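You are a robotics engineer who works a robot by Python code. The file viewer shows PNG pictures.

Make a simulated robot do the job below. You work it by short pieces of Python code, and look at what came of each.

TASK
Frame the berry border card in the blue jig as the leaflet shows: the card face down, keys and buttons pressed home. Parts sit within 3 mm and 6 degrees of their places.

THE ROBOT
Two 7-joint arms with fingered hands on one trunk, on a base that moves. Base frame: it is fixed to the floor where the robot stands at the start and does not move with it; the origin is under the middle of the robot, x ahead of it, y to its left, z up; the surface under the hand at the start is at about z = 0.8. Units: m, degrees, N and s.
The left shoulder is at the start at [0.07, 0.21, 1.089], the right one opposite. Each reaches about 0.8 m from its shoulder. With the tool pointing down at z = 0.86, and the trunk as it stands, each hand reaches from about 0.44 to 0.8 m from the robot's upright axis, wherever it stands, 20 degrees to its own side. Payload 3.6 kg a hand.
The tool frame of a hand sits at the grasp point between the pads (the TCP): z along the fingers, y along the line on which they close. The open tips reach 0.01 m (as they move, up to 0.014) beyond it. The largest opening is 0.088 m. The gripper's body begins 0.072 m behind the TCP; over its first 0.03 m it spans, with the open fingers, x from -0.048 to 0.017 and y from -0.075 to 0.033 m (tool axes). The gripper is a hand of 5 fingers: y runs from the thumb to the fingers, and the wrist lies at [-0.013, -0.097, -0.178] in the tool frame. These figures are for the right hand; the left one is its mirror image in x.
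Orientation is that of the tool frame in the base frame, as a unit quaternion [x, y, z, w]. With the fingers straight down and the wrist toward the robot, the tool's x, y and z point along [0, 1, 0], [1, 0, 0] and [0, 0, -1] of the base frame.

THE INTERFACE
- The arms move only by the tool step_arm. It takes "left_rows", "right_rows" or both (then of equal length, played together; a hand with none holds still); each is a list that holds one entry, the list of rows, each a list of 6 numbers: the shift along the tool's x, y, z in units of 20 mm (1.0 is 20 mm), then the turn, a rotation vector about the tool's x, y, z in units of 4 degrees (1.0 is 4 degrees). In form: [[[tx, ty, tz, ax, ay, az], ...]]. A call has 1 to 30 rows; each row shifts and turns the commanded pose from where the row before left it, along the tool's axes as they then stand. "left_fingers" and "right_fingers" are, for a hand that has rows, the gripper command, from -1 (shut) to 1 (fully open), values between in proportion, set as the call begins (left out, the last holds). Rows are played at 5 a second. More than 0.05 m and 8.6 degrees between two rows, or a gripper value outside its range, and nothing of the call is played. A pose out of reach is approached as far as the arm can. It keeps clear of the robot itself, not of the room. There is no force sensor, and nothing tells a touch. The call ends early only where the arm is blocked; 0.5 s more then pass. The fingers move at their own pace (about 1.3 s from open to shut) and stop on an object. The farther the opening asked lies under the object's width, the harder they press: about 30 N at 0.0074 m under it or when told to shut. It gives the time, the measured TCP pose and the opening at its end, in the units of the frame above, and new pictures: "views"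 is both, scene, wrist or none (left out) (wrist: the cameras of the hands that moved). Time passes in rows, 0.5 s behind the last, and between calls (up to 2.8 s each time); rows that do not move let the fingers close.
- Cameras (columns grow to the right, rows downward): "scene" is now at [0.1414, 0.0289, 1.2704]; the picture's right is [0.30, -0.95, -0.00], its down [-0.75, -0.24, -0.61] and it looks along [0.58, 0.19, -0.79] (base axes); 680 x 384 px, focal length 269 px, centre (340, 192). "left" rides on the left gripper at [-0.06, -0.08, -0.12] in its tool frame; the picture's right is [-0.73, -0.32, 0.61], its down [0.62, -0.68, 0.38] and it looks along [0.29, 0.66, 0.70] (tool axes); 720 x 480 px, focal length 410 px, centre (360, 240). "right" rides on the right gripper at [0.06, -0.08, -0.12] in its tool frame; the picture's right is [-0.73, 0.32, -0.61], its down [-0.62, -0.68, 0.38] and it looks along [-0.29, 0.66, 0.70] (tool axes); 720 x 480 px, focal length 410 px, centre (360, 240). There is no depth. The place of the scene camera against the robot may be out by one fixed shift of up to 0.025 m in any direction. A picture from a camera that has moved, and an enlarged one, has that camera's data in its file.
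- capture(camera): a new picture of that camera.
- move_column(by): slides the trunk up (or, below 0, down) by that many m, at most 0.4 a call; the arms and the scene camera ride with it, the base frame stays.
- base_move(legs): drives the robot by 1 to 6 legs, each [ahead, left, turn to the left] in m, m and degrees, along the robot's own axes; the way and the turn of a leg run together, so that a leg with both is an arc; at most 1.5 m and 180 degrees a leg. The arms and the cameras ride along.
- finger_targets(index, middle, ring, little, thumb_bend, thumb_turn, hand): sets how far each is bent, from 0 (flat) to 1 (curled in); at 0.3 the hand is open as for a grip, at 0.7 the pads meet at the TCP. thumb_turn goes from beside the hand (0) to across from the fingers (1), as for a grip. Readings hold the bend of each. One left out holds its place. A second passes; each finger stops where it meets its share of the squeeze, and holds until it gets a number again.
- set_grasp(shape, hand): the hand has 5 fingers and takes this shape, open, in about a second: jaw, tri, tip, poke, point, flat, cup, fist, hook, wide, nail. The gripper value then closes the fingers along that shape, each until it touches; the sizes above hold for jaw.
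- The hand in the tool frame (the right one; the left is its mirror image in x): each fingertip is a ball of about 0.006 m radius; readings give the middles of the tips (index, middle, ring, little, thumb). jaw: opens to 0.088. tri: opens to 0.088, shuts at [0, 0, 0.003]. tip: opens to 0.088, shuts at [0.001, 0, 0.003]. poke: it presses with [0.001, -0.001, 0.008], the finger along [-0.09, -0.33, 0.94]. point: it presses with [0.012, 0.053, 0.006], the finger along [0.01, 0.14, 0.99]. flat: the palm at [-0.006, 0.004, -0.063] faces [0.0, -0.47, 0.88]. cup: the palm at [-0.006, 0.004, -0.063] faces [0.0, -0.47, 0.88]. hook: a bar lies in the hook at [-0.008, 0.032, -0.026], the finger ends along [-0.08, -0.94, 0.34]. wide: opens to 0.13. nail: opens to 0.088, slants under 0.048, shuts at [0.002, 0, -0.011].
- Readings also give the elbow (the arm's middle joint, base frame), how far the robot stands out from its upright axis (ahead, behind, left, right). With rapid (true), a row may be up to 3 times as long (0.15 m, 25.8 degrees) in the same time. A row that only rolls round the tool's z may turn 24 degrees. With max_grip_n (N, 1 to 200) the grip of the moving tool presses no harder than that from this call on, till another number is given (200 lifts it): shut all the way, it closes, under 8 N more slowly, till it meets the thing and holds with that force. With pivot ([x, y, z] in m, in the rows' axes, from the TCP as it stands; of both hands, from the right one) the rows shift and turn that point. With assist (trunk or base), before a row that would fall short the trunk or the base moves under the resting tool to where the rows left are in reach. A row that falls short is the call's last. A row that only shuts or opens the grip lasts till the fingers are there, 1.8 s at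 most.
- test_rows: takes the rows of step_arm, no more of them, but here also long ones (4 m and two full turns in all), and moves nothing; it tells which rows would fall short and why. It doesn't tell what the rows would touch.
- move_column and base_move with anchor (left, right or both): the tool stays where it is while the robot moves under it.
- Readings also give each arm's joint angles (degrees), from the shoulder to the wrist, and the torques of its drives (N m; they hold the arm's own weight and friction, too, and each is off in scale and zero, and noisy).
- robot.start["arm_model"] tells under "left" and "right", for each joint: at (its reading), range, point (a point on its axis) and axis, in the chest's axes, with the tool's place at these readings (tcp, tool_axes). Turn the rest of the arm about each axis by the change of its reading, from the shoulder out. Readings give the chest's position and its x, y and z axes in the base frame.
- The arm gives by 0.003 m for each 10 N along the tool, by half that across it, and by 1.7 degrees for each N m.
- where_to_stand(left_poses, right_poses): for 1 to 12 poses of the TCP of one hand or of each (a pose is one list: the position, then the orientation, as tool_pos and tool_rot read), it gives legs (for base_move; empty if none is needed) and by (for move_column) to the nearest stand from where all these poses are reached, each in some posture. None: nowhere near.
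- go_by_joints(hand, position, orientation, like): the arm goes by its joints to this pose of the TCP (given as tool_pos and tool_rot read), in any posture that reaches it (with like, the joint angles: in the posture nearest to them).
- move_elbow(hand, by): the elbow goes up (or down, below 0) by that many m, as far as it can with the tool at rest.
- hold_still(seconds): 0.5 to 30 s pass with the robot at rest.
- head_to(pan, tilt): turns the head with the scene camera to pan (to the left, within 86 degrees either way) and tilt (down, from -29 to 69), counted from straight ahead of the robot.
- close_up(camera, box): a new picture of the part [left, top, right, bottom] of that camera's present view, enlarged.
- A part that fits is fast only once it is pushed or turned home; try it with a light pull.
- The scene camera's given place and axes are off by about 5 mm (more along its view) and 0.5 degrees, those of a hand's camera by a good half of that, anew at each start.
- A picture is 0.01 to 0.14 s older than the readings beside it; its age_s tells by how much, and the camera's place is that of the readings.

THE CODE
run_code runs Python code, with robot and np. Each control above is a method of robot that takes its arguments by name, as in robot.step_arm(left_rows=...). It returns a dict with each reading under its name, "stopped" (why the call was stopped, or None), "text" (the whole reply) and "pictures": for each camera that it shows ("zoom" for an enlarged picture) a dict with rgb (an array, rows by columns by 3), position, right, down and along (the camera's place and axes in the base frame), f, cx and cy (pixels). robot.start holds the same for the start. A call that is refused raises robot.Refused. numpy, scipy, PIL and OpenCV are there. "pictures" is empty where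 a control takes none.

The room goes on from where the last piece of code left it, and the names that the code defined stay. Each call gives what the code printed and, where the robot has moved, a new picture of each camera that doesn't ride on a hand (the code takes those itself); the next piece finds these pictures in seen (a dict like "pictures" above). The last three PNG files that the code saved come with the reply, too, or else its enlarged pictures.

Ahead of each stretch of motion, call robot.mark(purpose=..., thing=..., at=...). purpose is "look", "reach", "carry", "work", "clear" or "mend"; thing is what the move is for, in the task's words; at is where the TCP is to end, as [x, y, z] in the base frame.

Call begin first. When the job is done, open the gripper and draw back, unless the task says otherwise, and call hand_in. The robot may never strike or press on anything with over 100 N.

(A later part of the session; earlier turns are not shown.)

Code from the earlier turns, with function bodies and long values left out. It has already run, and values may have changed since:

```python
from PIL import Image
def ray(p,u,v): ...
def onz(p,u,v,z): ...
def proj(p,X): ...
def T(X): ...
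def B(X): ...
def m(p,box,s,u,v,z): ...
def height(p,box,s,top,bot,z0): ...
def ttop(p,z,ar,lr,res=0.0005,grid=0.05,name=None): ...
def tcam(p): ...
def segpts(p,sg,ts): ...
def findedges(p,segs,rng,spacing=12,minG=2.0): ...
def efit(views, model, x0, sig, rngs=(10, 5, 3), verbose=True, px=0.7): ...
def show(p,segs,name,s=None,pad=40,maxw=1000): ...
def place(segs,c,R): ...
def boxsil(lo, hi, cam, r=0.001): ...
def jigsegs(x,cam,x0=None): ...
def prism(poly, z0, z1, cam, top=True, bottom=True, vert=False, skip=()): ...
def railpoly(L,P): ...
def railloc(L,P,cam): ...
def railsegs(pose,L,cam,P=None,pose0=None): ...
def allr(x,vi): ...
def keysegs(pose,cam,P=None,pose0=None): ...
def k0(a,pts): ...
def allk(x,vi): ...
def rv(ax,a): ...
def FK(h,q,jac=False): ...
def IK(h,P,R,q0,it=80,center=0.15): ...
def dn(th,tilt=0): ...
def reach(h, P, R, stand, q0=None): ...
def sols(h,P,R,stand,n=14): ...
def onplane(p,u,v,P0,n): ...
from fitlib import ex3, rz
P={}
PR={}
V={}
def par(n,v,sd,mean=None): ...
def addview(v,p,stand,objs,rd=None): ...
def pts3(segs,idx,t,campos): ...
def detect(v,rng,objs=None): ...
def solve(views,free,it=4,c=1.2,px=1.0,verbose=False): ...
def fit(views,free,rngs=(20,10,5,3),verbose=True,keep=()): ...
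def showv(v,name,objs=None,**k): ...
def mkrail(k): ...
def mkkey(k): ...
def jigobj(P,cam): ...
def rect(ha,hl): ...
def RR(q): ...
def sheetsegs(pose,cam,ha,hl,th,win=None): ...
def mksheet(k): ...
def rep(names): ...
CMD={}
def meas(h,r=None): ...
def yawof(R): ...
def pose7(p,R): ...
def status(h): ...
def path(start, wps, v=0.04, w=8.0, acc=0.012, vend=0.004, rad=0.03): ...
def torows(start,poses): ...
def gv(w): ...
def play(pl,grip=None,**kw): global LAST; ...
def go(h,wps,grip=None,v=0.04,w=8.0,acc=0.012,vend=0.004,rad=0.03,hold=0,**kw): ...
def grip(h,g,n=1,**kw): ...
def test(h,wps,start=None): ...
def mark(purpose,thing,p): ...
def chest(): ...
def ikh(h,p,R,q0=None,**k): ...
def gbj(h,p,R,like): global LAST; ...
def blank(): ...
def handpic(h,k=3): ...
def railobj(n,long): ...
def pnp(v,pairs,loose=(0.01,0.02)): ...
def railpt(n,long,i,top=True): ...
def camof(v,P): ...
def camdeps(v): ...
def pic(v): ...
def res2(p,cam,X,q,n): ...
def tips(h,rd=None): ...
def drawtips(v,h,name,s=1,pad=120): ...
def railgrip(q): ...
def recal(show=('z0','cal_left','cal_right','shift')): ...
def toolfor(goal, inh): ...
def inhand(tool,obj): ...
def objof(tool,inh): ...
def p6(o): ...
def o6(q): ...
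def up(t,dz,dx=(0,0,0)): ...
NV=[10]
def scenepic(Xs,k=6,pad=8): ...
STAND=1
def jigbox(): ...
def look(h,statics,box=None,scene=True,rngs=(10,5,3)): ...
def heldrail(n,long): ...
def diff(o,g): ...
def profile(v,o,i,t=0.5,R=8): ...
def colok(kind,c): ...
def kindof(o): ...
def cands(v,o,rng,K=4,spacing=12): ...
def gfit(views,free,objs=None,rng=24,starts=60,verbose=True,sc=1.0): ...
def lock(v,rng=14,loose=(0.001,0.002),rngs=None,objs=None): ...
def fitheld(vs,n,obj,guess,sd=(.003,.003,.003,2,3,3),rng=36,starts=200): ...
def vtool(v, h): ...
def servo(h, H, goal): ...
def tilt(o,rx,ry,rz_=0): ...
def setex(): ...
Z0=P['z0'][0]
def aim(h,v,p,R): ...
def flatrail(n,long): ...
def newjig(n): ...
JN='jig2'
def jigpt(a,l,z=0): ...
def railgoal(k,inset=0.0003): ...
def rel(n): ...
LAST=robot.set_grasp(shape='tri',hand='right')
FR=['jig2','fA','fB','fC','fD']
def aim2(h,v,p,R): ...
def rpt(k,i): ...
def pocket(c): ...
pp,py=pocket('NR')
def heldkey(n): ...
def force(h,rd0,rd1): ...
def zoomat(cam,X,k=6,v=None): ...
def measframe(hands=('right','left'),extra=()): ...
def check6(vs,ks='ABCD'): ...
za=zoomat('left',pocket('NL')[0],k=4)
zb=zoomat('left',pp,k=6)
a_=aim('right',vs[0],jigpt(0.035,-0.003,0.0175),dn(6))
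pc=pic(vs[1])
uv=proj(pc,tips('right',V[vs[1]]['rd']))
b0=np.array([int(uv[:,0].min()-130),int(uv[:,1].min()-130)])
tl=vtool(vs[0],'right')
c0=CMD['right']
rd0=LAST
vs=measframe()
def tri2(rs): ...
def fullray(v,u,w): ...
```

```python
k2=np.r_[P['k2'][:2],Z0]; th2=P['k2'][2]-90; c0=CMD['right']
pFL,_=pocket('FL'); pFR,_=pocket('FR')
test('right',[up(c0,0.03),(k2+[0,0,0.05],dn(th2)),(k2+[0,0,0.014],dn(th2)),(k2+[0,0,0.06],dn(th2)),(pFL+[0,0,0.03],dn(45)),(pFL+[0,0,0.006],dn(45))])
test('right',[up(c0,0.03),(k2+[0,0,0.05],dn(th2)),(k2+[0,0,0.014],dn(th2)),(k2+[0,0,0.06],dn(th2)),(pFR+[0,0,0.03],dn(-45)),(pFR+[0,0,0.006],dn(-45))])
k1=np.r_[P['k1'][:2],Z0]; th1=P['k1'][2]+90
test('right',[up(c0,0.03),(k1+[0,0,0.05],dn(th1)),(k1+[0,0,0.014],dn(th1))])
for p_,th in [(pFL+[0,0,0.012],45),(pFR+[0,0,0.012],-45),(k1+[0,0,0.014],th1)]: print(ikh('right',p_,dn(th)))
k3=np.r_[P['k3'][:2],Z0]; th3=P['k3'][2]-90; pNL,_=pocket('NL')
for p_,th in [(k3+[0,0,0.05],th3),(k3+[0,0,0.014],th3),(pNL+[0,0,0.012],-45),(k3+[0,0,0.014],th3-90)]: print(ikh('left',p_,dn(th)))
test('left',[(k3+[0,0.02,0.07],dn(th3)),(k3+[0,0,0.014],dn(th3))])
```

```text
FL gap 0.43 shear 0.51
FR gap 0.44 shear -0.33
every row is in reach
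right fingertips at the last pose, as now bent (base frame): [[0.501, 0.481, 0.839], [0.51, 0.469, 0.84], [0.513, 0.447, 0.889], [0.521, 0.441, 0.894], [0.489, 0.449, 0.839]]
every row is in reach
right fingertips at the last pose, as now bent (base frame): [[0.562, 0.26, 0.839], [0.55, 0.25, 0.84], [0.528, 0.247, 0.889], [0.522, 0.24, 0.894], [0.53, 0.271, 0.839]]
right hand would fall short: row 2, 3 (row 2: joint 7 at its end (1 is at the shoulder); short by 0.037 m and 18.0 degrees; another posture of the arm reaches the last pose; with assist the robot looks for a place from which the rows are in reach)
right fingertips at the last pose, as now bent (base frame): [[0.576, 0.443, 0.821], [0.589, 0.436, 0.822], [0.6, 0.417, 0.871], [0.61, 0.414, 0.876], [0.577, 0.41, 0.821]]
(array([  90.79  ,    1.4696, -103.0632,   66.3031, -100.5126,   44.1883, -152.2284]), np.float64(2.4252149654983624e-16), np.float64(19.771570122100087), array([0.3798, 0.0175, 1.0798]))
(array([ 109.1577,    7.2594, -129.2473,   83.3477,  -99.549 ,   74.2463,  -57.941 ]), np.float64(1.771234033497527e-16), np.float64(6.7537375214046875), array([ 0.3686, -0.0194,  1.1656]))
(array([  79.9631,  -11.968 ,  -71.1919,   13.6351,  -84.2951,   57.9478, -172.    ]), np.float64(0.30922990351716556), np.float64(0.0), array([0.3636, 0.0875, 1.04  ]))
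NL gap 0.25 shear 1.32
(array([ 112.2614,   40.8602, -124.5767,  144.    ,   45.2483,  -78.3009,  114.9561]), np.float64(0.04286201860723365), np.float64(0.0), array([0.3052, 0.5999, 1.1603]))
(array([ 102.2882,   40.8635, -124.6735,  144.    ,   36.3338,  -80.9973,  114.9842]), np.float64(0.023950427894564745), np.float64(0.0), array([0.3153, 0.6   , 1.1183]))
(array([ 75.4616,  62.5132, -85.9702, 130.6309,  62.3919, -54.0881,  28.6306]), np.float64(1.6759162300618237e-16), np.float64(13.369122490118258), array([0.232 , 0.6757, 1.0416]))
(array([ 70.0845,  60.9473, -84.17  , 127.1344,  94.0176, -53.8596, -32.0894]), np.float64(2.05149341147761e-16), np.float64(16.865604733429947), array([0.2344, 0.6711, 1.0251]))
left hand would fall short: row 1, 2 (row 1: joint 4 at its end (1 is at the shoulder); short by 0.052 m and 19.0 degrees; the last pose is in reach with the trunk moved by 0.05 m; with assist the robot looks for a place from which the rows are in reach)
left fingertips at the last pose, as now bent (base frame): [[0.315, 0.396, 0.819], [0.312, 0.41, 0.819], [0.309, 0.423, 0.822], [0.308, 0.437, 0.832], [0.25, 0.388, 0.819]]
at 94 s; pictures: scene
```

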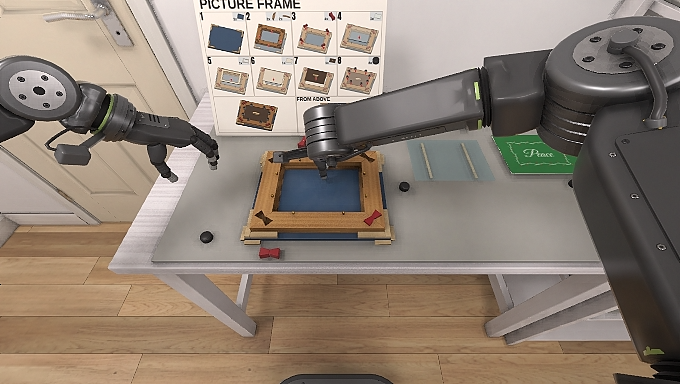

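```python
a_=aim('right',vs[0],jigpt(-0.0385,0.066,0.0165),dn(0))
test('right',[a_]); print(ikh('right',*a_))
mark('work','near long rail, to line up its left pocket',a_[0])
go('right',[(a_[0]+[0.006,0,0],a_[1]),(a_[0],a_[1],0.003)],v=0.025,vend=0.002,rad=0.005)
vs=measframe(); print(vtool(vs[0],'right')[0]-jigpt(0,0),LAST['right_fingertips'][4])
za=zoomat('left',tips('right')[4],k=4); zb=zoomat('right',tips('right')[4],k=3)
Image.fromarray(np.concatenate([za['rgb'],zb['rgb']],1).astype(np.uint8)).save('a.png')
```

```text
every row is in reach
right fingertips at the last pose, as now bent (base frame): [[0.405, 0.41, 0.833], [0.403, 0.396, 0.834], [0.389, 0.378, 0.883], [0.391, 0.368, 0.888], [0.374, 0.396, 0.833]]
(array([ 108.7469,   -3.4226, -120.5655,  100.8852, -115.4321,   66.54  ,  -65.0954]), np.float64(2.0675099006723193e-16), np.float64(14.459964876895114), array([0.3655, 0.0404, 1.1661]))
right t 95.9 pos [0.4709 0.3011 0.836 ] yaw -0.09 err mm [ 1.1 -0.7  1.6] deg [-0.18 -0.14 -0.09] w 0.0192 q [103.8, -0.5, -115.6, 101.7, -119.5, 72.4, -67.5] stopped None
R37.jig2:67/105(0.9) R37.fA:84/152(0.9) R37.fB:18/20(0.5) R37.fC:24/55(1.4) R37.fD:52/62(0.5)
  ex [ 1.46  0.54 -1.53] [0.15 0.2  0.59]
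L37.jig2:94/98(0.1) L37.fA:97/112(0.2) L37.fB:18/20(0.2) L37.fC:103/117(0.3) L37.fD:89/91(0.3)
  ex [ 0.32 -1.26  0.39] [-0.02 -0.06 -0.1 ]
S37.jig2:110/117(0.4) S37.fA:29/35(0.3) S37.fB:103/129(0.4) S37.fC:112/127(0.4) S37.fD:24/33(0.6)
  ex [-0.5  -0.21  0.12] [-0.   -0.08 -0.01]
R37.jig2:78/123(0.7) R37.fA:135/211(0.9) R37.fB:16/19(1.0) R37.fC:104/108(0.4) R37.fD:53/63(0.3) L37.jig2:90/101(0.3) L37.fA:84/109(0.4) L37.fB:19/21(0.6) L37.fC:89/117(0.6) L37.fD:89/91(0.3) S37.jig2:108/119(0.5) S37.fA:25/35(0.5) S37.fB:101/129(0.4) S37.fC:111/128(0.4) S37.fD:24/33(0.6)
fA [  0.9447 125.4462] -90.1
fB [   0.5332 -125.9814] 89.93
fC [-102.1634   -0.8907] -0.3
fD [103.6998  -0.335 ] -180.03
NR gap 0.08 shear 0.37
NL gap 0.62 shear 1.36
FR gap 0.42 shear -0.39
FL gap 0.17 shear 0.46
[-0.0353  0.0665  0.0169] [-0.0006, -0.0177, 0.0024]
at 96 s; pictures: scene, a.png
```

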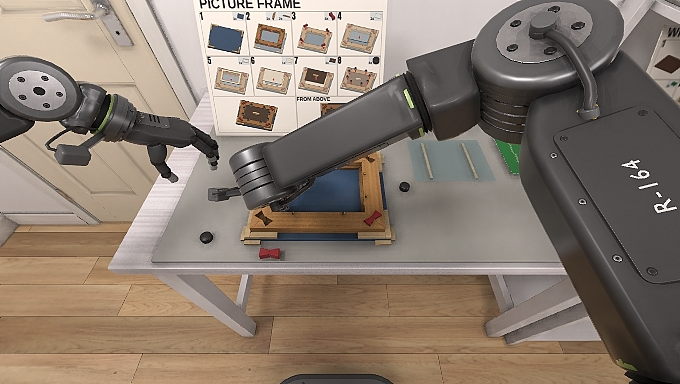

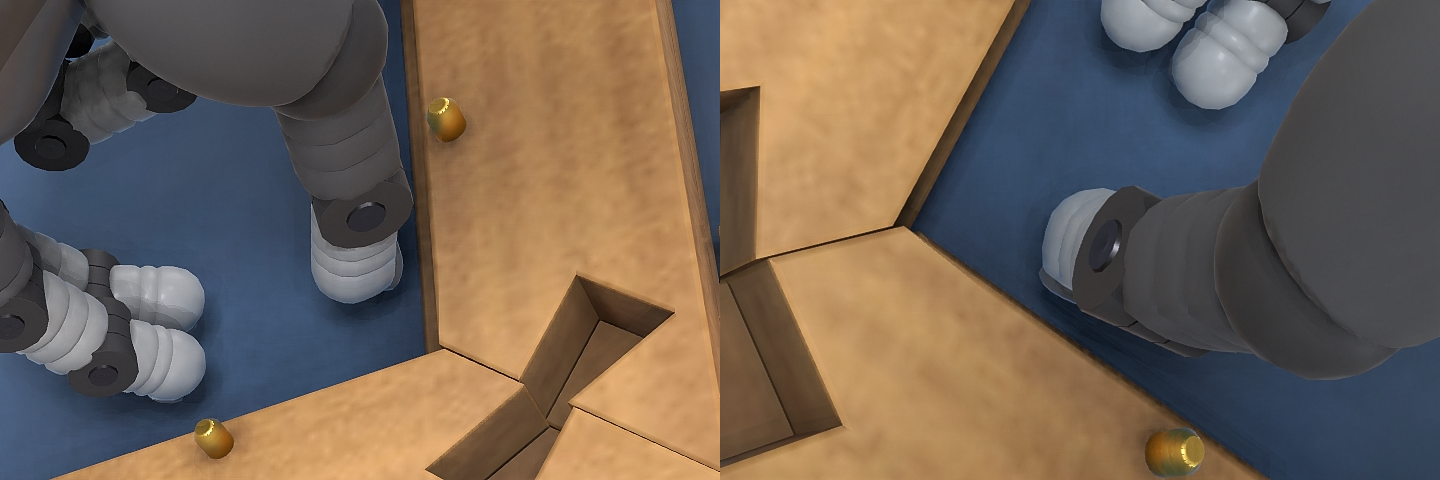

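```python
def look(h,statics,box=None,scene=True,rngs=None):
    NV[0]+=1; vs=[]
    for c in ([h] if isinstance(h,str) else list(h))+(['scene'] if scene else []):
        v='%s%d'%(c[0].upper(),NV[0]); addview(v,scenepic(box or jigbox()) if c=='scene' else handpic(c),STAND,statics); vs.append(v)
        PR['ex_'+v]=(np.zeros(6),np.array([0.0003 if c=='scene' else 0.001]*3+[0.001 if c=='scene' else 0.002]*3))
        if statics:
            old=PR['ex_'+v]; PR['ex_'+v]=(old[0],old[1]*1.3); gfit([v],['ex_'+v],None,8 if c=='scene' else 30,40 if c=='scene' else 160,verbose=False); PR['ex_'+v]=old
            n=sum(len(e[0]) for e in V[v]['E'].values()); print(v,'n',n,'ex',(P['ex_'+v][:3]*1000).round(1),np.degrees(P['ex_'+v][3:]).round(2))
    return vs
def measframe(hands=('right','left'),extra=()):
    vs=look(list(hands),FR)
    for k in 'ABCD': par('f'+k,P['f'+k],[.0007,.0007,.3])
    par(JN,P[JN],[.0005,.0005,.15])
    gfit(vs,FR[1:],FR[1:],rng=14,starts=60,verbose=False); gfit(vs,FR+['ex_'+v for v in vs],rng=9,starts=30)
    for k in 'ABCD': rel('f'+k)
    for c in('NR','NL','FR','FL'): pocket(c)
    return vs
c0=CMD['right']
go('right',[(c0[0]+[-0.0062,0,0],c0[1])],v=0.002,vend=0.001)
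vs=measframe(); print(vtool(vs[0],'right')[0]-jigpt(0,0),LAST['right_fingertips'][4])
za=zoomat('left',tips('right')[4],k=4); zb=zoomat('right',tips('right')[4],k=3)
Image.fromarray(np.concatenate([za['rgb'],zb['rgb']],1).astype(np.uint8)).save('a.png')
```

```text
right t 97.0 pos [0.4646 0.3015 0.8356] yaw -0.09 err mm [ 1.1 -0.3  1.2] deg [-0.18 -0.14 -0.09] w 0.0191 q [104.0, -0.6, -115.6, 102.8, -119.6, 73.0, -66.4] stopped None
R38 n 533 ex [ 0.9  2.3 -0.4] [ 0.11  0.21 -0.03]
L38 n 411 ex [ 0.3 -1.1  1.2] [-0.03  0.1  -0.07]
S38 n 400 ex [-0.3 -0.2  0.1] [-0.02  0.02  0.02]
R38.jig2:117/148(0.4) R38.fA:191/205(0.3) R38.fB:16/18(0.6) R38.fC:98/109(0.3) R38.fD:55/64(0.4) L38.jig2:98/102(0.2) L38.fA:95/105(0.3) L38.fB:22/23(0.1) L38.fC:85/97(0.2) L38.fD:95/97(0.3) S38.jig2:101/112(0.2) S38.fA:20/30(0.5) S38.fB:101/126(0.3) S38.fC:108/117(0.4) S38.fD:20/25(0.7)
fA [  0.6328 125.8376] -89.94
fB [   0.515  -125.7757] 90.06
fC [-102.2938   -0.4024] -0.24
fD [103.5915   0.2042] -179.97
NR gap 0.24 shear -0.01
NL gap 0.36 shear 1.12
FR gap 0.56 shear -0.42
FL gap 0.26 shear 0.51
[-0.0419  0.0676  0.0174] [0.0002, -0.0169, 0.0037]
at 97 s; pictures: scene, a.png
```

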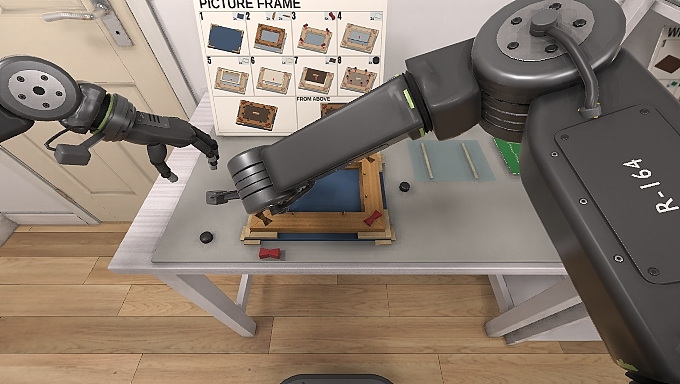

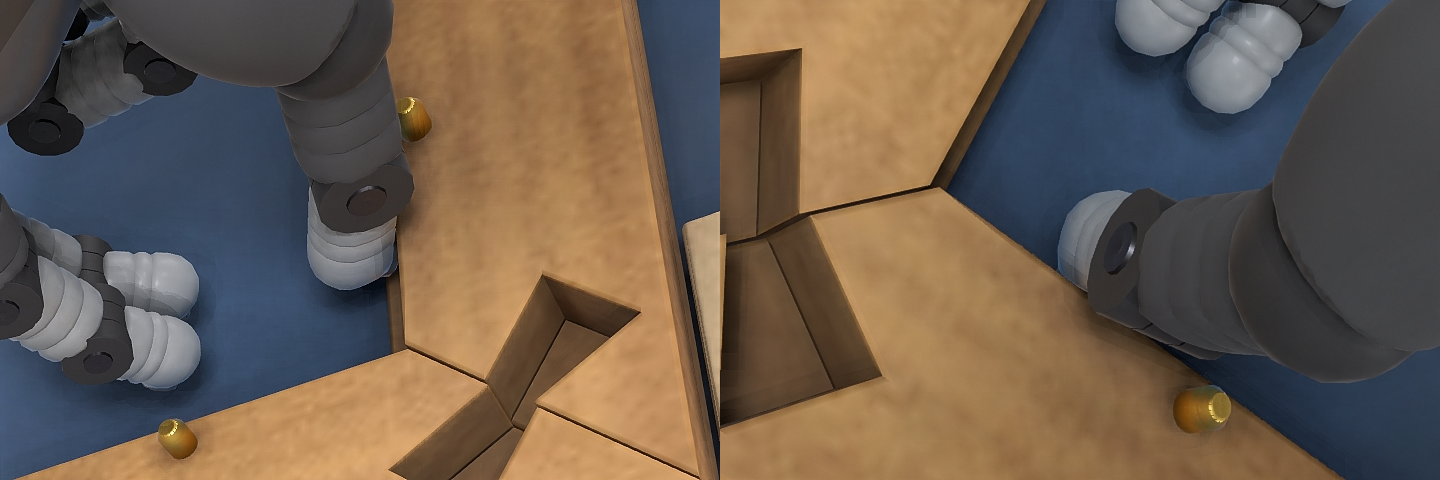

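```python
c0=CMD['right']; rd0=LAST
go('right',[(c0[0]+[-0.0018,0,0],c0[1])],v=0.001,vend=0.001); print(force('right',rd0,LAST))
vs=measframe(); print(vtool(vs[0],'right')[0]-jigpt(0,0),LAST['right_fingertips'][4])
za=zoomat('left',pNL,k=4); zb=zoomat('right',pNL,k=3)
Image.fromarray(np.concatenate([za['rgb'],zb['rgb']],1).astype(np.uint8)).save('a.png')
```

```text
right t 97.8 pos [0.4634 0.3021 0.8361] yaw -0.09 err mm [1.7 0.3 1.7] deg [-0.18 -0.14 -0.09] w 0.0217 q [104.1, -0.6, -115.6, 103.1, -119.7, 73.1, -66.2] stopped None
[ 0.3  1.3 -2.1]
R39 n 464 ex [ 2.   0.7 -0.6] [-0.08  0.02  0.06]
L39 n 396 ex [-0.  -1.5  0.5] [-0.05  0.01 -0.03]
S39 n 385 ex [-0.1 -0.2 -0. ] [-0.04  0.    0.02]
R39.jig2:110/148(0.7) R39.fA:206/221(0.3) R39.fB:14/19(0.4) R39.fC:100/108(0.2) R39.fD:57/62(0.4) L39.jig2:98/99(0.3) L39.fA:96/111(0.3) L39.fB:23/25(0.1) L39.fC:80/95(0.2) L39.fD:95/98(0.3) S39.jig2:102/113(0.2) S39.fA:24/28(0.1) S39.fB:98/124(0.3) S39.fC:110/119(0.3) S39.fD:13/25(1.2)
fA [  0.6489 125.8585] -89.93
fB [   0.5532 -125.7805] 90.07
fC [-103.0668   -0.4954] 0.04
fD [103.6418   0.2401] -179.96
NR gap 0.48 shear 0.18
NL gap 1.28 shear 0.20
FR gap 0.60 shear -0.41
FL gap 0.27 shear 0.50
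[-0.0419  0.0664  0.0187] [-0.0002, -0.0159, 0.0022]
at 98 s; pictures: scene, a.png
```

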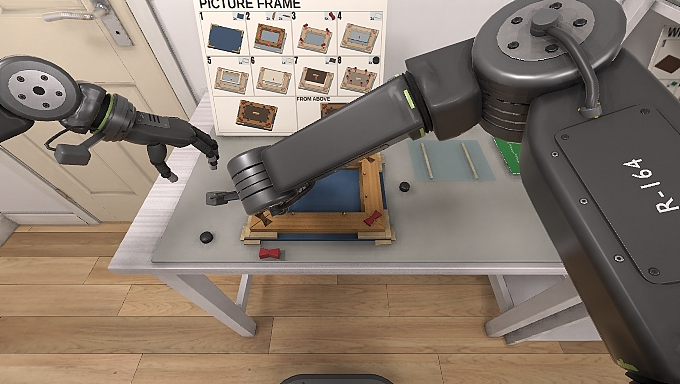

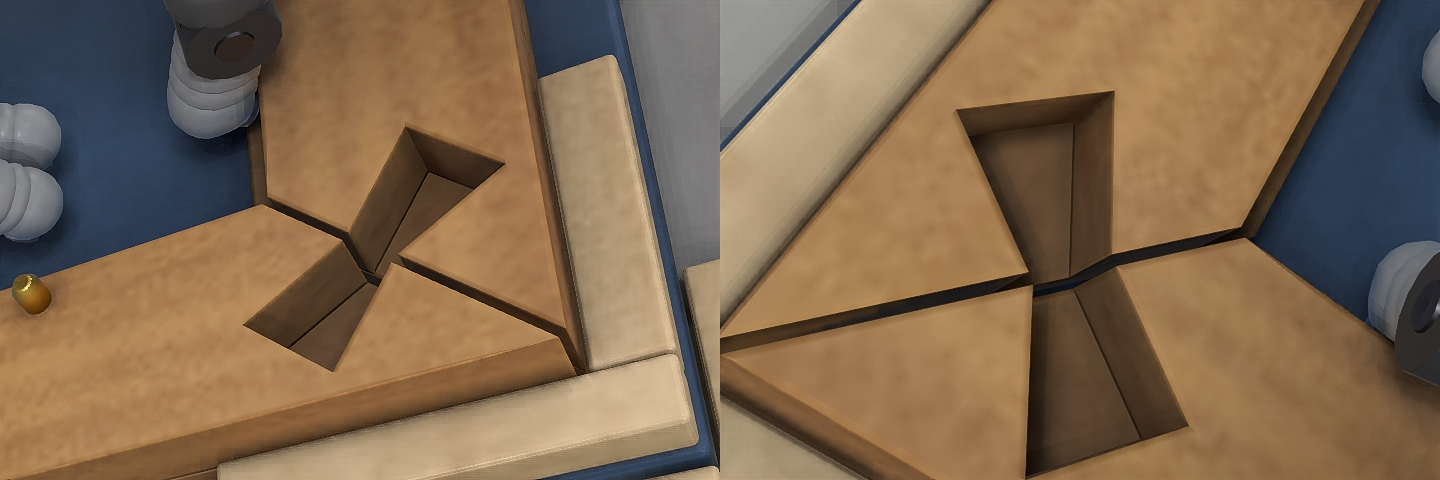

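```python
c0=CMD['right']
mark('reach','far middle key',k2+[0,0,0.014])
go('right',[(c0[0]+[0.008,-0.003,0.012],c0[1],0.01),(c0[0]+[0.02,-0.01,0.04],c0[1]),(k2+[-0.01,0,0.066],dn(th2)),(k2+[0.0015,0,0.044],dn(th2),0.01)],v=0.035,rad=0.015)
vs=measframe()
V[vs[0]]['objs']+=['k2','k1']; V[vs[1]]['objs']+=['k2']; gfit(vs[:2],['k2'],['k2'],rng=10); print(P['k2'],vtool(vs[0],'right')[0],LAST['right_fingertips'])
drawtips(vs[0],'right','a.png',0.6,pad=300)
zb=zoomat('scene',pp,k=6); Image.fromarray(zb['rgb'].astype(np.uint8)).save('b.png')
```

```text
right t 100.7 pos [0.6472 0.2212 0.8548] yaw 8.19 err mm [ 0.4 -0.3  2.2] deg [-0.15  0.33 -0.12] w 0.0202 q [99.1, 9.2, -114.8, 71.3, -109.2, 51.3, -112.6] stopped None
R40 n 75 ex [0.4 1.  0.1] [0.   0.22 0.01]
L40 n 498 ex [ 0.7 -0.9  0.2] [-0.15  0.06 -0.06]
S40 n 635 ex [ 0.1 -0.4  0.2] [0.02 0.02 0.01]
R40.jig2:24/24(0.2) R40.fD:51/52(0.2) L40.jig2:94/94(0.1) L40.fA:99/109(0.3) L40.fB:80/80(0.6) L40.fC:86/115(0.6) L40.fD:108/110(0.3) S40.jig2:116/122(0.2) S40.fA:124/131(0.1) S40.fB:109/128(0.2) S40.fC:110/130(0.3) S40.fD:134/138(0.4)
fA [  0.6704 125.7659] -90.01
fB [   0.5319 -125.7142] 90.02
fC [-103.5141   -0.4957] -0.0
fD [103.5413   0.0216] -179.98
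NR gap 0.74 shear 0.66
NL gap 1.56 shear -0.02
FR gap 0.36 shear -0.37
FL gap 0.24 shear 0.53
R40.k2:35/42(0.3) L40.k2:20/22(0.5)
[ 0.6454  0.2206 98.4702] [0.6472 0.2221 0.8546] [[0.0075, 0.0165, 0.0029], [-0.0067, 0.0165, 0.0029], [-0.0215, -0.0063, -0.0471], [-0.0311, -0.0068, -0.0523], [-0.0001, -0.0179, 0.0031]]
at 101 s; pictures: scene, a.png, b.png
```

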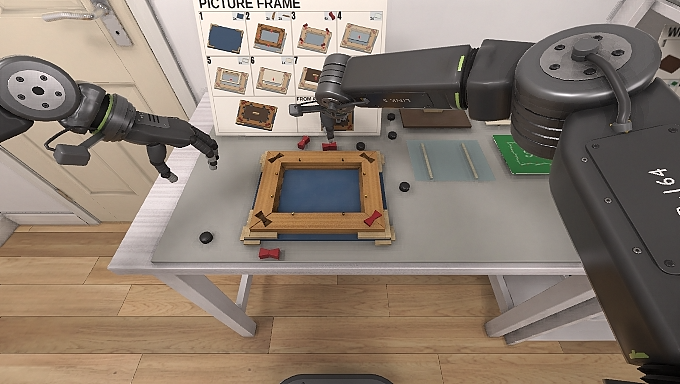

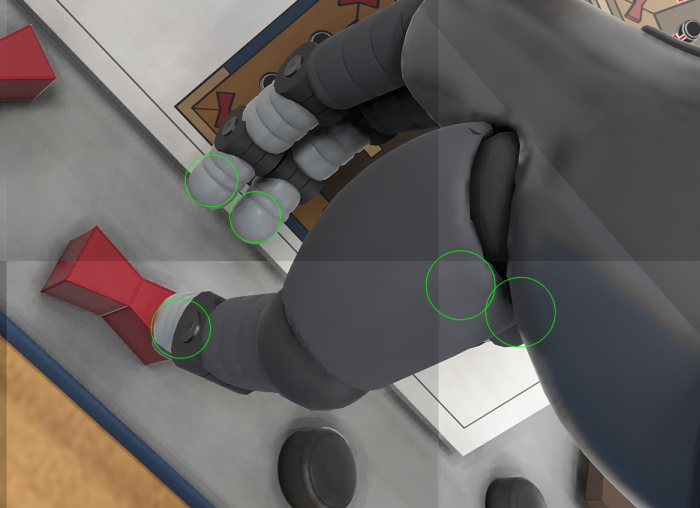

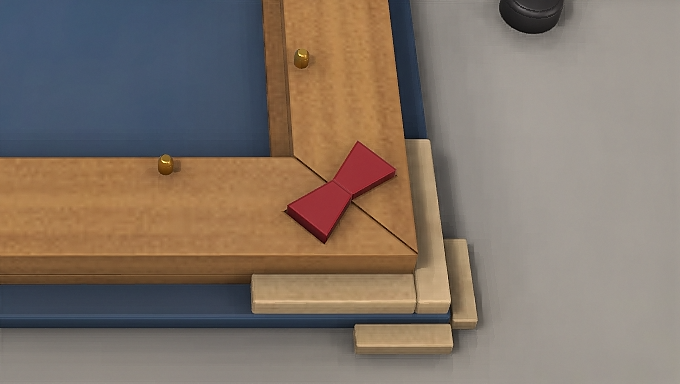

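```python
def pickkey(h,v,kn,th,off=(0,0,0),dz=0.0138):
    k=np.r_[P[kn][:2],Z0]
    go(h,[aim2(h,v,k+np.array(off)+[0,0,dz],dn(th))],v=0.010)
    grip(h,-1,max_grip_n=10); print(LAST[h+'_fingertips'])
    kin=meas(h,V[v]['rd'])[0]-vtool(v,h)[0]
    I=inhand(meas(h),(k+kin,rz(P[kn][2]))); print(I[0]); return (I[0]*[1,0,1],I[1])
def keygoal(c,I,th):
    p_,y=pocket(c); best=min(((p_,rz(y+d)) for d in(0,180)),key=lambda g:abs((yawof(toolfor(g,I)[1])-th+180)%360-180)); return best
def seekey(h,guess,G,hands=None,sd=(.002,.002,.002,3,4,4),rng=30,img=True):
    vs=look(hands or [h],FR); n='hk%d'%NV[0]
    H=fitheld(vs,n,heldkey(n),guess,sd=sd,rng=rng); diff(H,G)
    if img: showv(vs[0],'a.png',objs=[n],pad=110,maxw=480)
    else: blank()
    return H,vs
th2=P['k2'][2]-90
INH=pickkey('right',vs[0],'k2',th2,off=(0.0012,0,0),dz=0.0142)
G=keygoal('FL',INH,45); tg=toolfor(G,INH)
mark('carry','far left key',tg[0]+[0,0,-0.003])
c0=CMD['right']; hv=up(tg,0.005)
go('right',[up(c0,0.048),up(hv,0.018),(hv[0],hv[1],0.006)],v=0.03,rad=0.015,hold=1)
H,vs=seekey('right',objof(meas('right'),INH),G,['right','left'])
```

```text
right t 102.0 pos [0.6471 0.2181 0.8224] yaw 8.19 err mm [ 0.9 -1.9  1.6] deg [-0.15  0.33 -0.28] w 0.0202 q [95.9, 8.4, -116.8, 69.9, -112.2, 48.6, -110.3] stopped None
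right t 103.3 pos [0.6472 0.2179 0.8222] yaw 8.19 err mm [ 1.  -2.1  1.4] deg [-0.23  0.25 -0.28] w 0.0046 q [95.9, 8.4, -116.8, 69.9, -112.3, 48.6, -110.3] stopped None
[[0.0072, 0.0079, 0.0027], [-0.0073, 0.0098, 0.0043], [-0.0212, -0.0061, -0.0487], [-0.0297, -0.007, -0.0537], [0.0004, -0.0102, 0.0027]]
[ 0.0021 -0.0014  0.0134]
FL gap 0.24 shear 0.53
right t 106.0 pos [0.5915 0.3377 0.8543] yaw 44.37 err mm [ 1.1 -1.1  1.4] deg [-0.32  0.17 -0.46] w 0.0051 q [94.4, 1.1, -107.4, 67.1, -96.8, 42.3, -150.7] stopped None
R41 n 143 ex [-0.6  0.9  0.5] [ 0.01  0.07 -0.05]
L41 n 499 ex [ 0.4 -1.   0.5] [-0.09  0.04 -0.07]
S41 n 619 ex [-0.1 -0.1 -0.1] [ 0.01 -0.01  0.  ]
R41.hk41:51/52(0.3) S41.hk41:14/14(0.2)
hk41 [  0.5905   0.339    0.8424 134.5107   0.0407  -0.8716] sd [0.0003 0.0001 0.0004 0.2553 0.3371 0.3163] vs guess [ 0.53 -0.09  1.48 -0.14 -0.3  -0.98]
  off mm [ 1.65 -1.28  7.89] deg [ 0.59  0.64 -0.6 ]
at 106 s; pictures: scene, a.png
```

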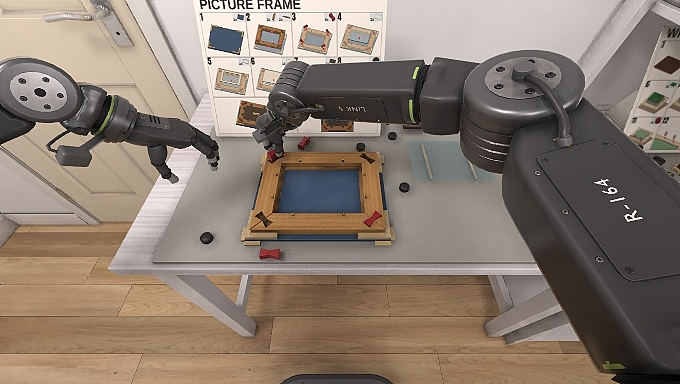

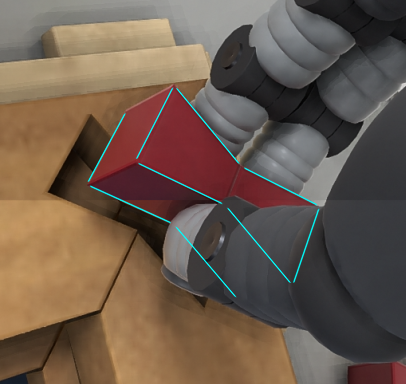

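```python
go('right',[servo('right',H,up(G,0.0012))],v=0.003,vend=0.0015)
H,vs=seekey('right',up(G,0.0012),G,rng=24)
```

```text
right t 107.1 pos [0.5893 0.3406 0.8469] yaw 45.31 err mm [0.7 0.4 0.7] deg [-0.07 -0.04 -0.12] w 0.0051 q [94.0, 0.8, -108.2, 67.5, -98.1, 41.5, -150.3] stopped None
R42 n 123 ex [-0.7  0.5  0.1] [-0.03  0.03  0.05]
S42 n 621 ex [-0.1 -0.1 -0.1] [-0.01 -0.01 -0.  ]
R42.hk42:49/52(0.4) S42.hk42:14/14(0.2)
hk42 [  0.5877   0.3406   0.8356 135.3887   0.139    0.3517] sd [0.0003 0.0001 0.0004 0.2596 0.343  0.3222] vs guess [-1.14  0.38 -0.12  0.28  0.14  0.35]
  off mm [-1.14  0.38  1.08] deg [-0.35 -0.15  0.28]
at 107 s; pictures: scene, a.png
```

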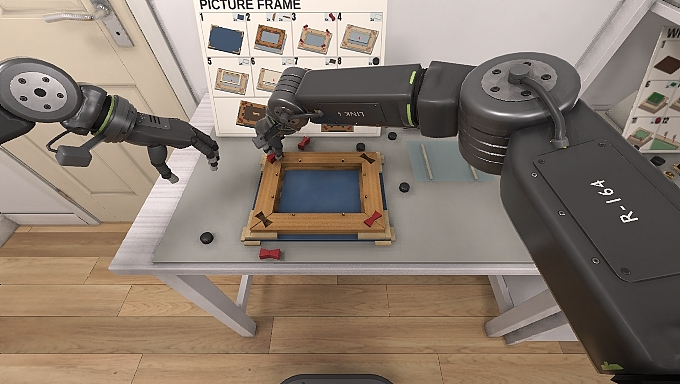

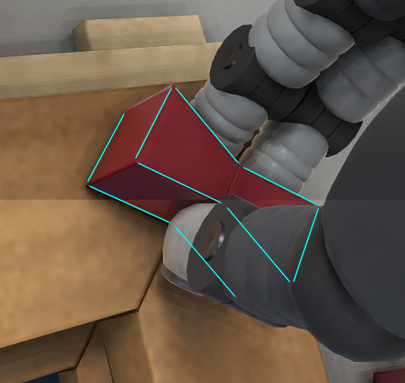

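```python
def insert(h,H,G,gain=0.75,depth=0.004):
    G2=(H[0]+(G[0]-H[0])*[gain,gain,1],G[1])
    go(h,[servo(h,H,up(G2,0.0004)),servo(h,H,up(G2,-depth))],v=0.0016,vend=0.0015,rad=0.0003)
mark('work','far left key',CMD['right'][0]+[0,0,-0.005])
insert('right',H,G)
H,vs=seekey('right',up(G,-0.002),G,sd=(.001,.001,.003,3,4,4))
```

```text
right t 108.3 pos [0.5907 0.3399 0.8445] yaw 44.84 err mm [1.2 0.1 3.4] deg [ 0.04 -0.32 -0.31] w 0.0054 q [93.6, 0.9, -108.3, 67.2, -98.5, 41.0, -149.7] stopped None
R43 n 122 ex [0.2 0.5 0.3] [-0.02  0.18 -0.08]
S43 n 620 ex [-0.1 -0.2 -0.1] [ 0.01 -0.02  0.  ]
R43.hk43:49/50(0.3) S43.hk43:14/14(0.5)
hk43 [  0.5892   0.3403   0.8331 134.4036  -1.1519   0.3073] sd [0.0003 0.0001 0.0004 0.2637 0.3465 0.317 ] vs guess [ 0.37  0.08  0.61 -0.71 -1.15  0.31]
  off mm [ 0.37  0.08 -1.39] deg [ 0.59 -1.03 -0.71]
at 108 s; pictures: scene, a.png
```

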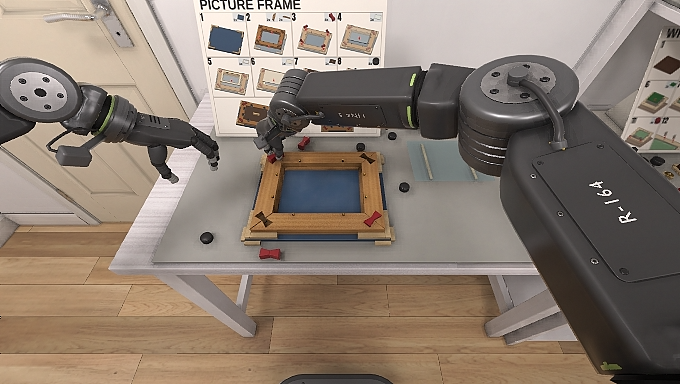

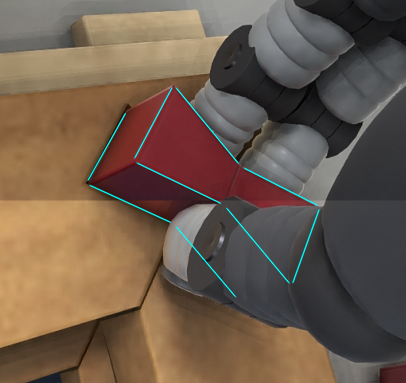

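```python
def releasekey(h,G):
    c0=CMD[h]
    play({h:[up(c0,0.0008),up(c0,0.0016),up(c0,0.002)]},{h:gv(0.020)})
    H,vs=seekey(h,up(G,-0.011),G,sd=(.001,.001,.006,2,4,4),rng=70)
    return H,vs
H,vs=releasekey('right',G); print(LAST['right_fingertips'])
```

```text
right t 110.4 pos [0.5905 0.3397 0.8442] yaw 44.84 err mm [ 1.  -0.2  1.1] deg [ 0.05 -0.06 -0.31] w 0.0171 q [93.6, 0.9, -108.3, 67.4, -98.6, 41.0, -149.5] stopped None
R44 n 137 ex [-1.1  0.3 -0.2] [-0.02 -0.11 -0.16]
S44 n 618 ex [-0.3 -0.2 -0.1] [ 0.01 -0.02 -0.01]
R44.hk44:25/25(0.2) S44.hk44:9/9(0.5)
hk44 [  0.5894   0.341    0.8229 135.3533  -0.5304  -0.6535] sd [0.0005 0.0004 0.0006 0.727  0.7696 1.1558] vs guess [ 0.54  0.8  -0.57  0.24 -0.53 -0.65]
  off mm [  0.54   0.8  -11.57] deg [0.84 0.09 0.24]
[[0.0076, 0.0137, 0.0029], [-0.0084, 0.0129, 0.0012], [-0.0211, -0.0063, -0.0486], [-0.03, -0.0073, -0.054], [-0.0006, -0.0107, 0.0011]]
at 110 s; pictures: scene, a.png
```

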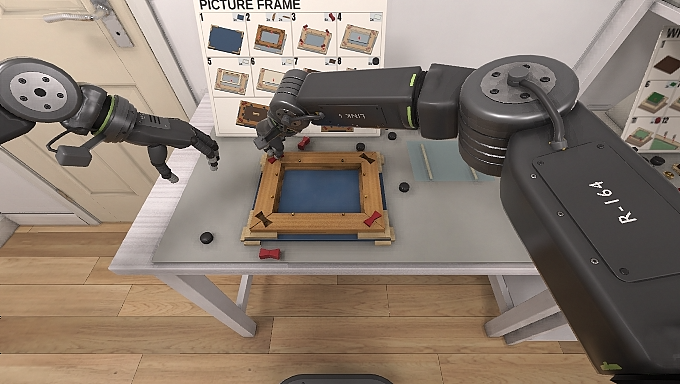

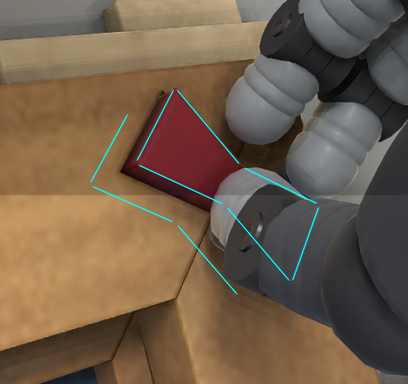

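```python
def presskey(h,v,G,th,over=0.010):
    sx=1 if h=='right' else -1
    mid=np.array([0,0.0163,0.0032]); R_=dn(th); ct=G[0]+[0,0,0.0024+0.006]-R_@mid
    mark('work',KEYNAME,ct)
    a_=aim(h,v,ct,R_); c0=CMD[h]
    go(h,[up(c0,0.008),up(a_,0.005),(a_[0]+[0,0,0.0015],R_,0.003)],v=0.006,rad=0.003); rd0=LAST
    endp=G[0]+R_@[0.008*sx,0,0]; z1=zoomat(h,endp)
    go(h,[up(a_,-over)],v=0.003,hold=1); print('force',force(h,rd0,LAST),LAST[h+'_fingertips'][:2],meas(h)[0]-a_[0])
    z2=zoomat(h,endp)
    Image.fromarray(np.concatenate([z1['rgb'],z2['rgb']],1).astype(np.uint8)).resize((1080,360)).save('a.png'); return a_
KEYNAME='far left key'
a_=presskey('right',vs[0],G,45.1)
```

```text
right t 111.8 pos [0.5787 0.3279 0.8485] yaw 44.73 err mm [ 0.5 -0.8  0.9] deg [ 0.    0.   -0.37] w 0.0198 q [96.3, 3.8, -110.3, 73.4, -98.7, 39.9, -145.8] stopped None
right t 113.1 pos [0.579  0.3293 0.8462] yaw 44.59 err mm [ 0.8  0.6 10.1] deg [ 0.75 -0.54 -0.51] w 0.0207 q [95.7, 3.9, -110.4, 73.1, -99.7, 38.7, -145.3] stopped None
force [ -2.8  -1.8 -18.4] [[0.0067, 0.0151, 0.0038], [-0.0077, 0.0156, 0.0029]] [0.0008 0.0006 0.0001]
at 113 s; pictures: scene, a.png
```

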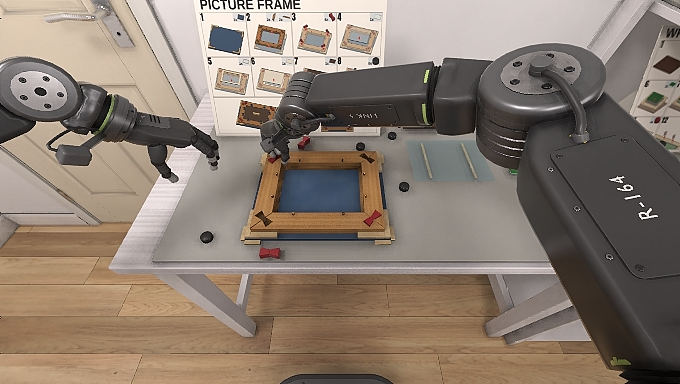

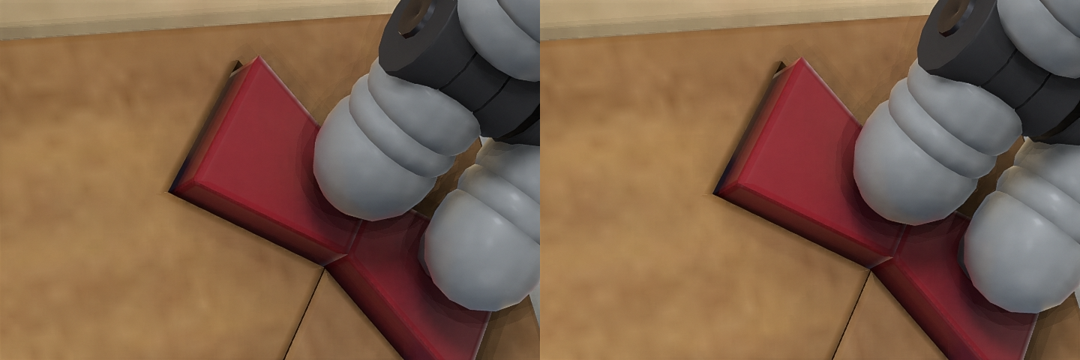

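```python
kc=G[0].copy(); thk=45.1
mark('work','far left key, light pull',kc)
b_=aim('right',vs[0],kc+[0,0,0.022],dn(thk))
go('right',[up(CMD['right'],0.016),b_],v=0.012,rad=0.004)
LAST=robot.set_grasp(shape='nail',hand='right'); print(LAST['right_fingertips'])
go('right',[up(b_,-0.008)],grip=gv(0.018),v=0.003,hold=2); print(LAST['right_fingertips'],LAST['right_width'])
vs=look(['right','left'],FR)
drawtips(vs[0],'right','a.png',0.7,pad=150); print(vtool(vs[0],'right')[0]-kc)
zb=zoomat('scene',tips('right')[0],k=6); Image.fromarray(zb['rgb'].astype(np.uint8)).save('b.png')
```

```text
right t 114.4 pos [0.5907 0.3411 0.8561] yaw 44.84 err mm [ 1.   0.8 -0.4] deg [-0.2   0.11 -0.26] w 0.0186 q [95.5, 1.0, -108.5, 67.6, -95.3, 41.3, -150.7] stopped None
[[0.0014, 0.0458, 0.0034], [-0.0074, -0.0027, -0.0372], [-0.0211, -0.0055, -0.046], [-0.0291, -0.0057, -0.0519], [0.0001, -0.0489, 0.0017]]
right t 117.0 pos [0.5911 0.3411 0.8487] yaw 44.84 err mm [1.4 0.8 0.2] deg [-0.1   0.06 -0.26] w 0.0218 q [94.8, 0.9, -109.0, 67.5, -96.1, 40.6, -150.2] stopped None
[[0.002, 0.0162, -0.0107], [-0.0077, -0.0032, -0.0388], [-0.0217, -0.0064, -0.0475], [-0.031, -0.0066, -0.0524], [0.002, -0.0179, -0.0107]] 0.0218
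R45 n 176 ex [-0.   1.6 -0.9] [-0.09  0.3  -0.01]
L45 n 493 ex [ 0.7 -0.8  0.6] [-0.09  0.05 -0.11]
S45 n 627 ex [-0.2 -0.1 -0. ] [ 0.01 -0.02 -0.  ]
[0.0016 0.0023 0.0128]
at 117 s; pictures: scene, a.png, b.png
```

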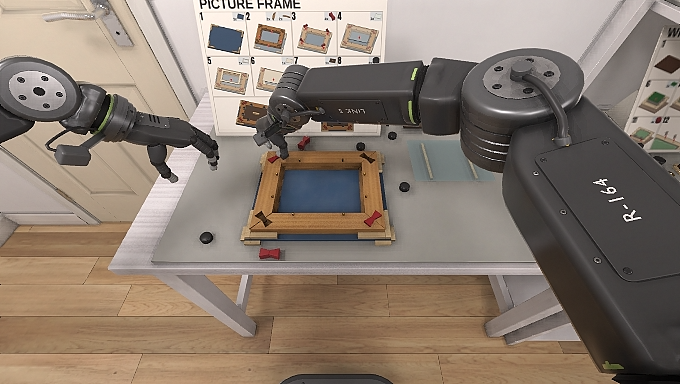

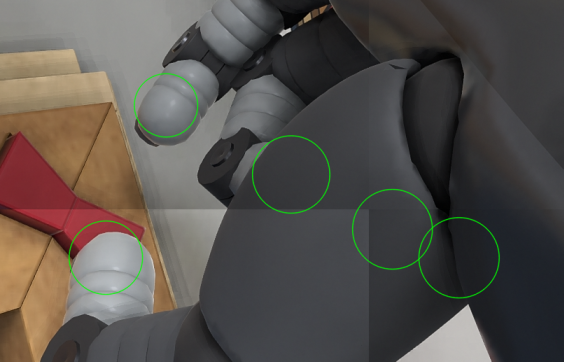

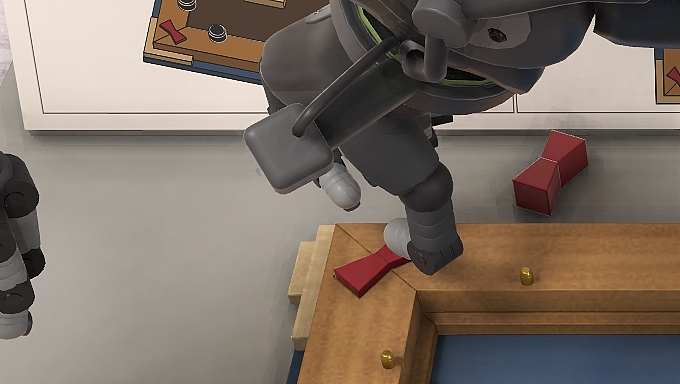

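```python
R_=dn(thk); tgt=kc-R_@[0.002,-0.0008,0]+[0,0,-0.0035]
rd0=LAST
go('right',[aim2('right',vs[0],tgt,R_)],v=0.005,vend=0.002); print(force('right',rd0,LAST))
grip('right',-1,max_grip_n=5); print(LAST['right_fingertips'],LAST['right_width'])
z1=zoomat('right',kc+R_@[0.004,0,0],k=4); s1=zoomat('scene',kc); rd0=LAST
go('right',[up(CMD['right'],0.005)],v=0.002,vend=0.002); print(force('right',rd0,LAST),LAST['right_fingertips'],meas('right')[0]-meas('right',rd0)[0])
z2=zoomat('right',kc+R_@[0.004,0,0],k=4); s2=zoomat('scene',kc)
Image.fromarray(np.concatenate([z1['rgb'],z2['rgb']],1).astype(np.uint8)).save('a.png'); Image.fromarray(np.concatenate([s1['rgb'],s2['rgb']],1).astype(np.uint8)).save('b.png')
```

```text
right t 118.2 pos [0.593  0.3371 0.8326] yaw 44.84 err mm [ 2.9 -0.   0.4] deg [-0.1   0.06 -0.26] w 0.0185 q [93.2, 0.9, -109.8, 66.9, -97.3, 39.2, -150.0] stopped None
[ 1.3  1.5 -2. ]
right t 119.9 pos [0.5933 0.337  0.8325] yaw 44.73 err mm [ 3.2 -0.2  0.3] deg [-0.1   0.06 -0.37] w 0.0 q [93.3, 1.0, -109.9, 67.1, -97.4, 39.2, -149.8] stopped None
[[0.0032, 0.0057, -0.0105], [-0.0071, -0.0039, -0.0412], [-0.0209, -0.0054, -0.0493], [-0.0307, -0.0064, -0.054], [0.0025, -0.0051, -0.0135]] 0.0
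right t 120.9 pos [0.5909 0.3363 0.8383] yaw 44.73 err mm [ 0.8 -0.8  1.1] deg [-0.1   0.06 -0.37] w 0.0 q [93.7, 1.3, -109.6, 67.5, -97.1, 39.6, -149.9] stopped None
[3.9 3.6 1.5] [[0.0039, 0.0042, -0.0114], [-0.0077, -0.002, -0.0477], [-0.0206, -0.0055, -0.0537], [-0.0305, -0.0047, -0.0572], [0.0025, -0.0051, -0.0135]] [-0.0024 -0.0007  0.0058]
at 121 s; pictures: scene, a.png, b.png
```

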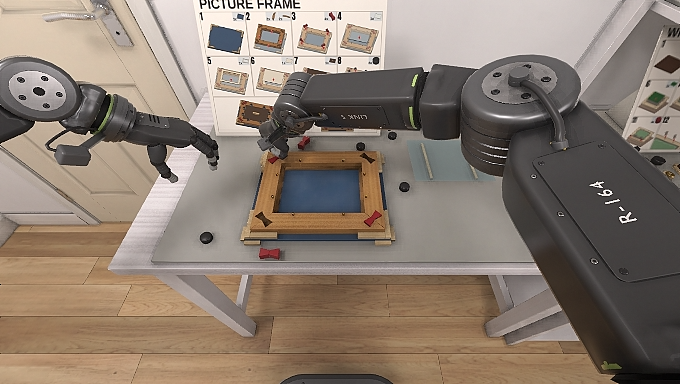

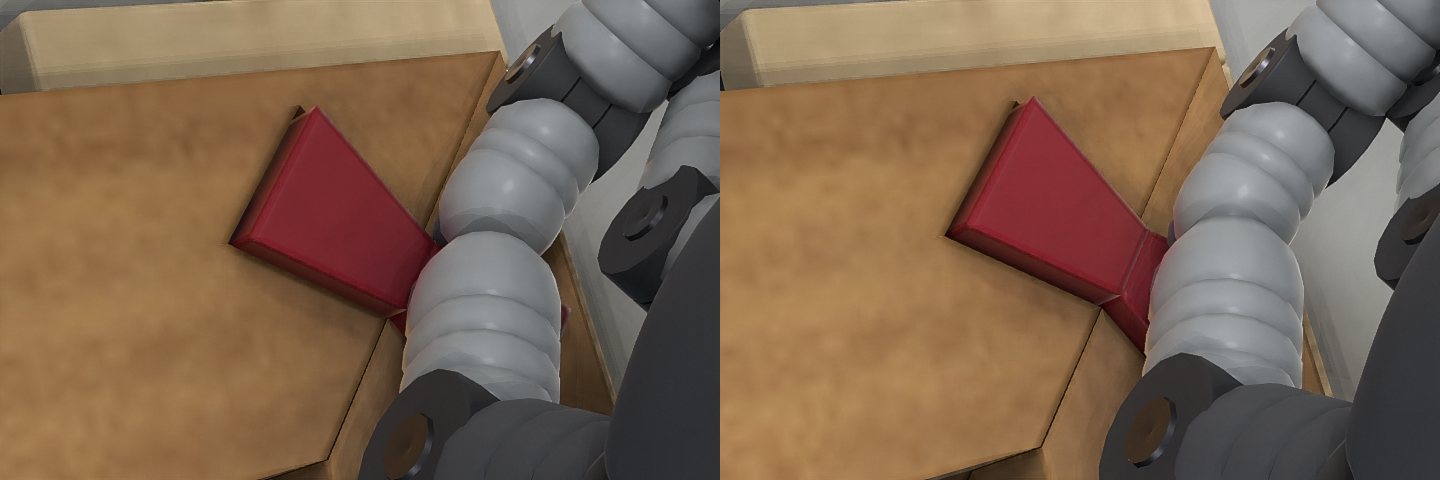

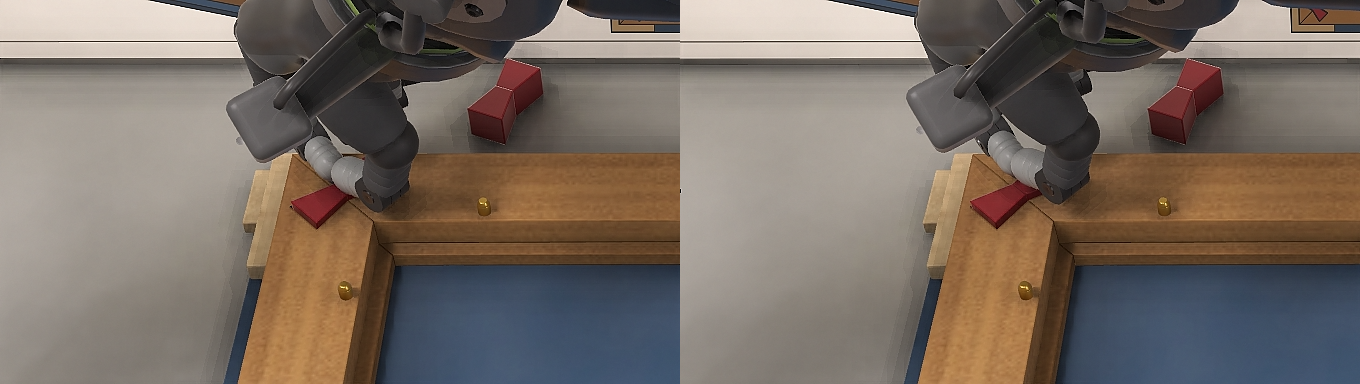

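```python
tg2=kc+R_@[0.006,0.0008,0]+[0,0,-0.0065]
b_=aim('right',vs[0],tg2,R_); rd0=LAST
go('right',[up(b_,0.0085),up(b_,0.008),b_],grip=gv(0.026),v=0.0015,vend=0.0015,rad=0.001); print(force('right',rd0,LAST),LAST['right_fingertips'])
vs=look(['right'],FR,scene=False); print(R_.T@(vtool(vs[0],'right')[0]-kc))
grip('right',-1,max_grip_n=5); print(LAST['right_fingertips'],LAST['right_width'])
z1=zoomat('right',kc+R_@[0.004,0,0],k=4); s1=zoomat('scene',kc); rd0=LAST
Image.fromarray(np.concatenate([z1['rgb'][48:432],s1['rgb']],1).astype(np.uint8)).save('a.png')
```

```text
right t 123.4 pos [0.5864 0.3433 0.8309] yaw 44.73 err mm [ 0.5 -0.3  1.5] deg [-0.1   0.06 -0.37] w 0.0263 q [93.0, 0.2, -110.1, 67.0, -98.3, 39.1, -148.5] stopped None
[ 0.6  1.  -2.9] [[0.0016, 0.0195, -0.0109], [-0.0064, -0.0033, -0.0403], [-0.021, -0.0063, -0.0461], [-0.0306, -0.0067, -0.0514], [0.0011, -0.0196, -0.012]]
R46 n 130 ex [0.9 2.2 0.1] [-0.01 -0.   -0.17]
[0.0046 0.0024 0.0035]
right t 125.1 pos [0.5866 0.3434 0.8309] yaw 44.84 err mm [ 0.7 -0.3  1.5] deg [-0.1   0.06 -0.26] w 0.0062 q [93.0, 0.1, -110.1, 66.9, -98.2, 39.1, -148.6] stopped None
[[0.0031, 0.0067, -0.0106], [-0.0073, -0.0025, -0.0421], [-0.0215, -0.0061, -0.0494], [-0.0303, -0.0067, -0.0541], [0.0026, -0.0122, -0.0121]] 0.0062
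at 125 s; pictures: scene, a.png
```

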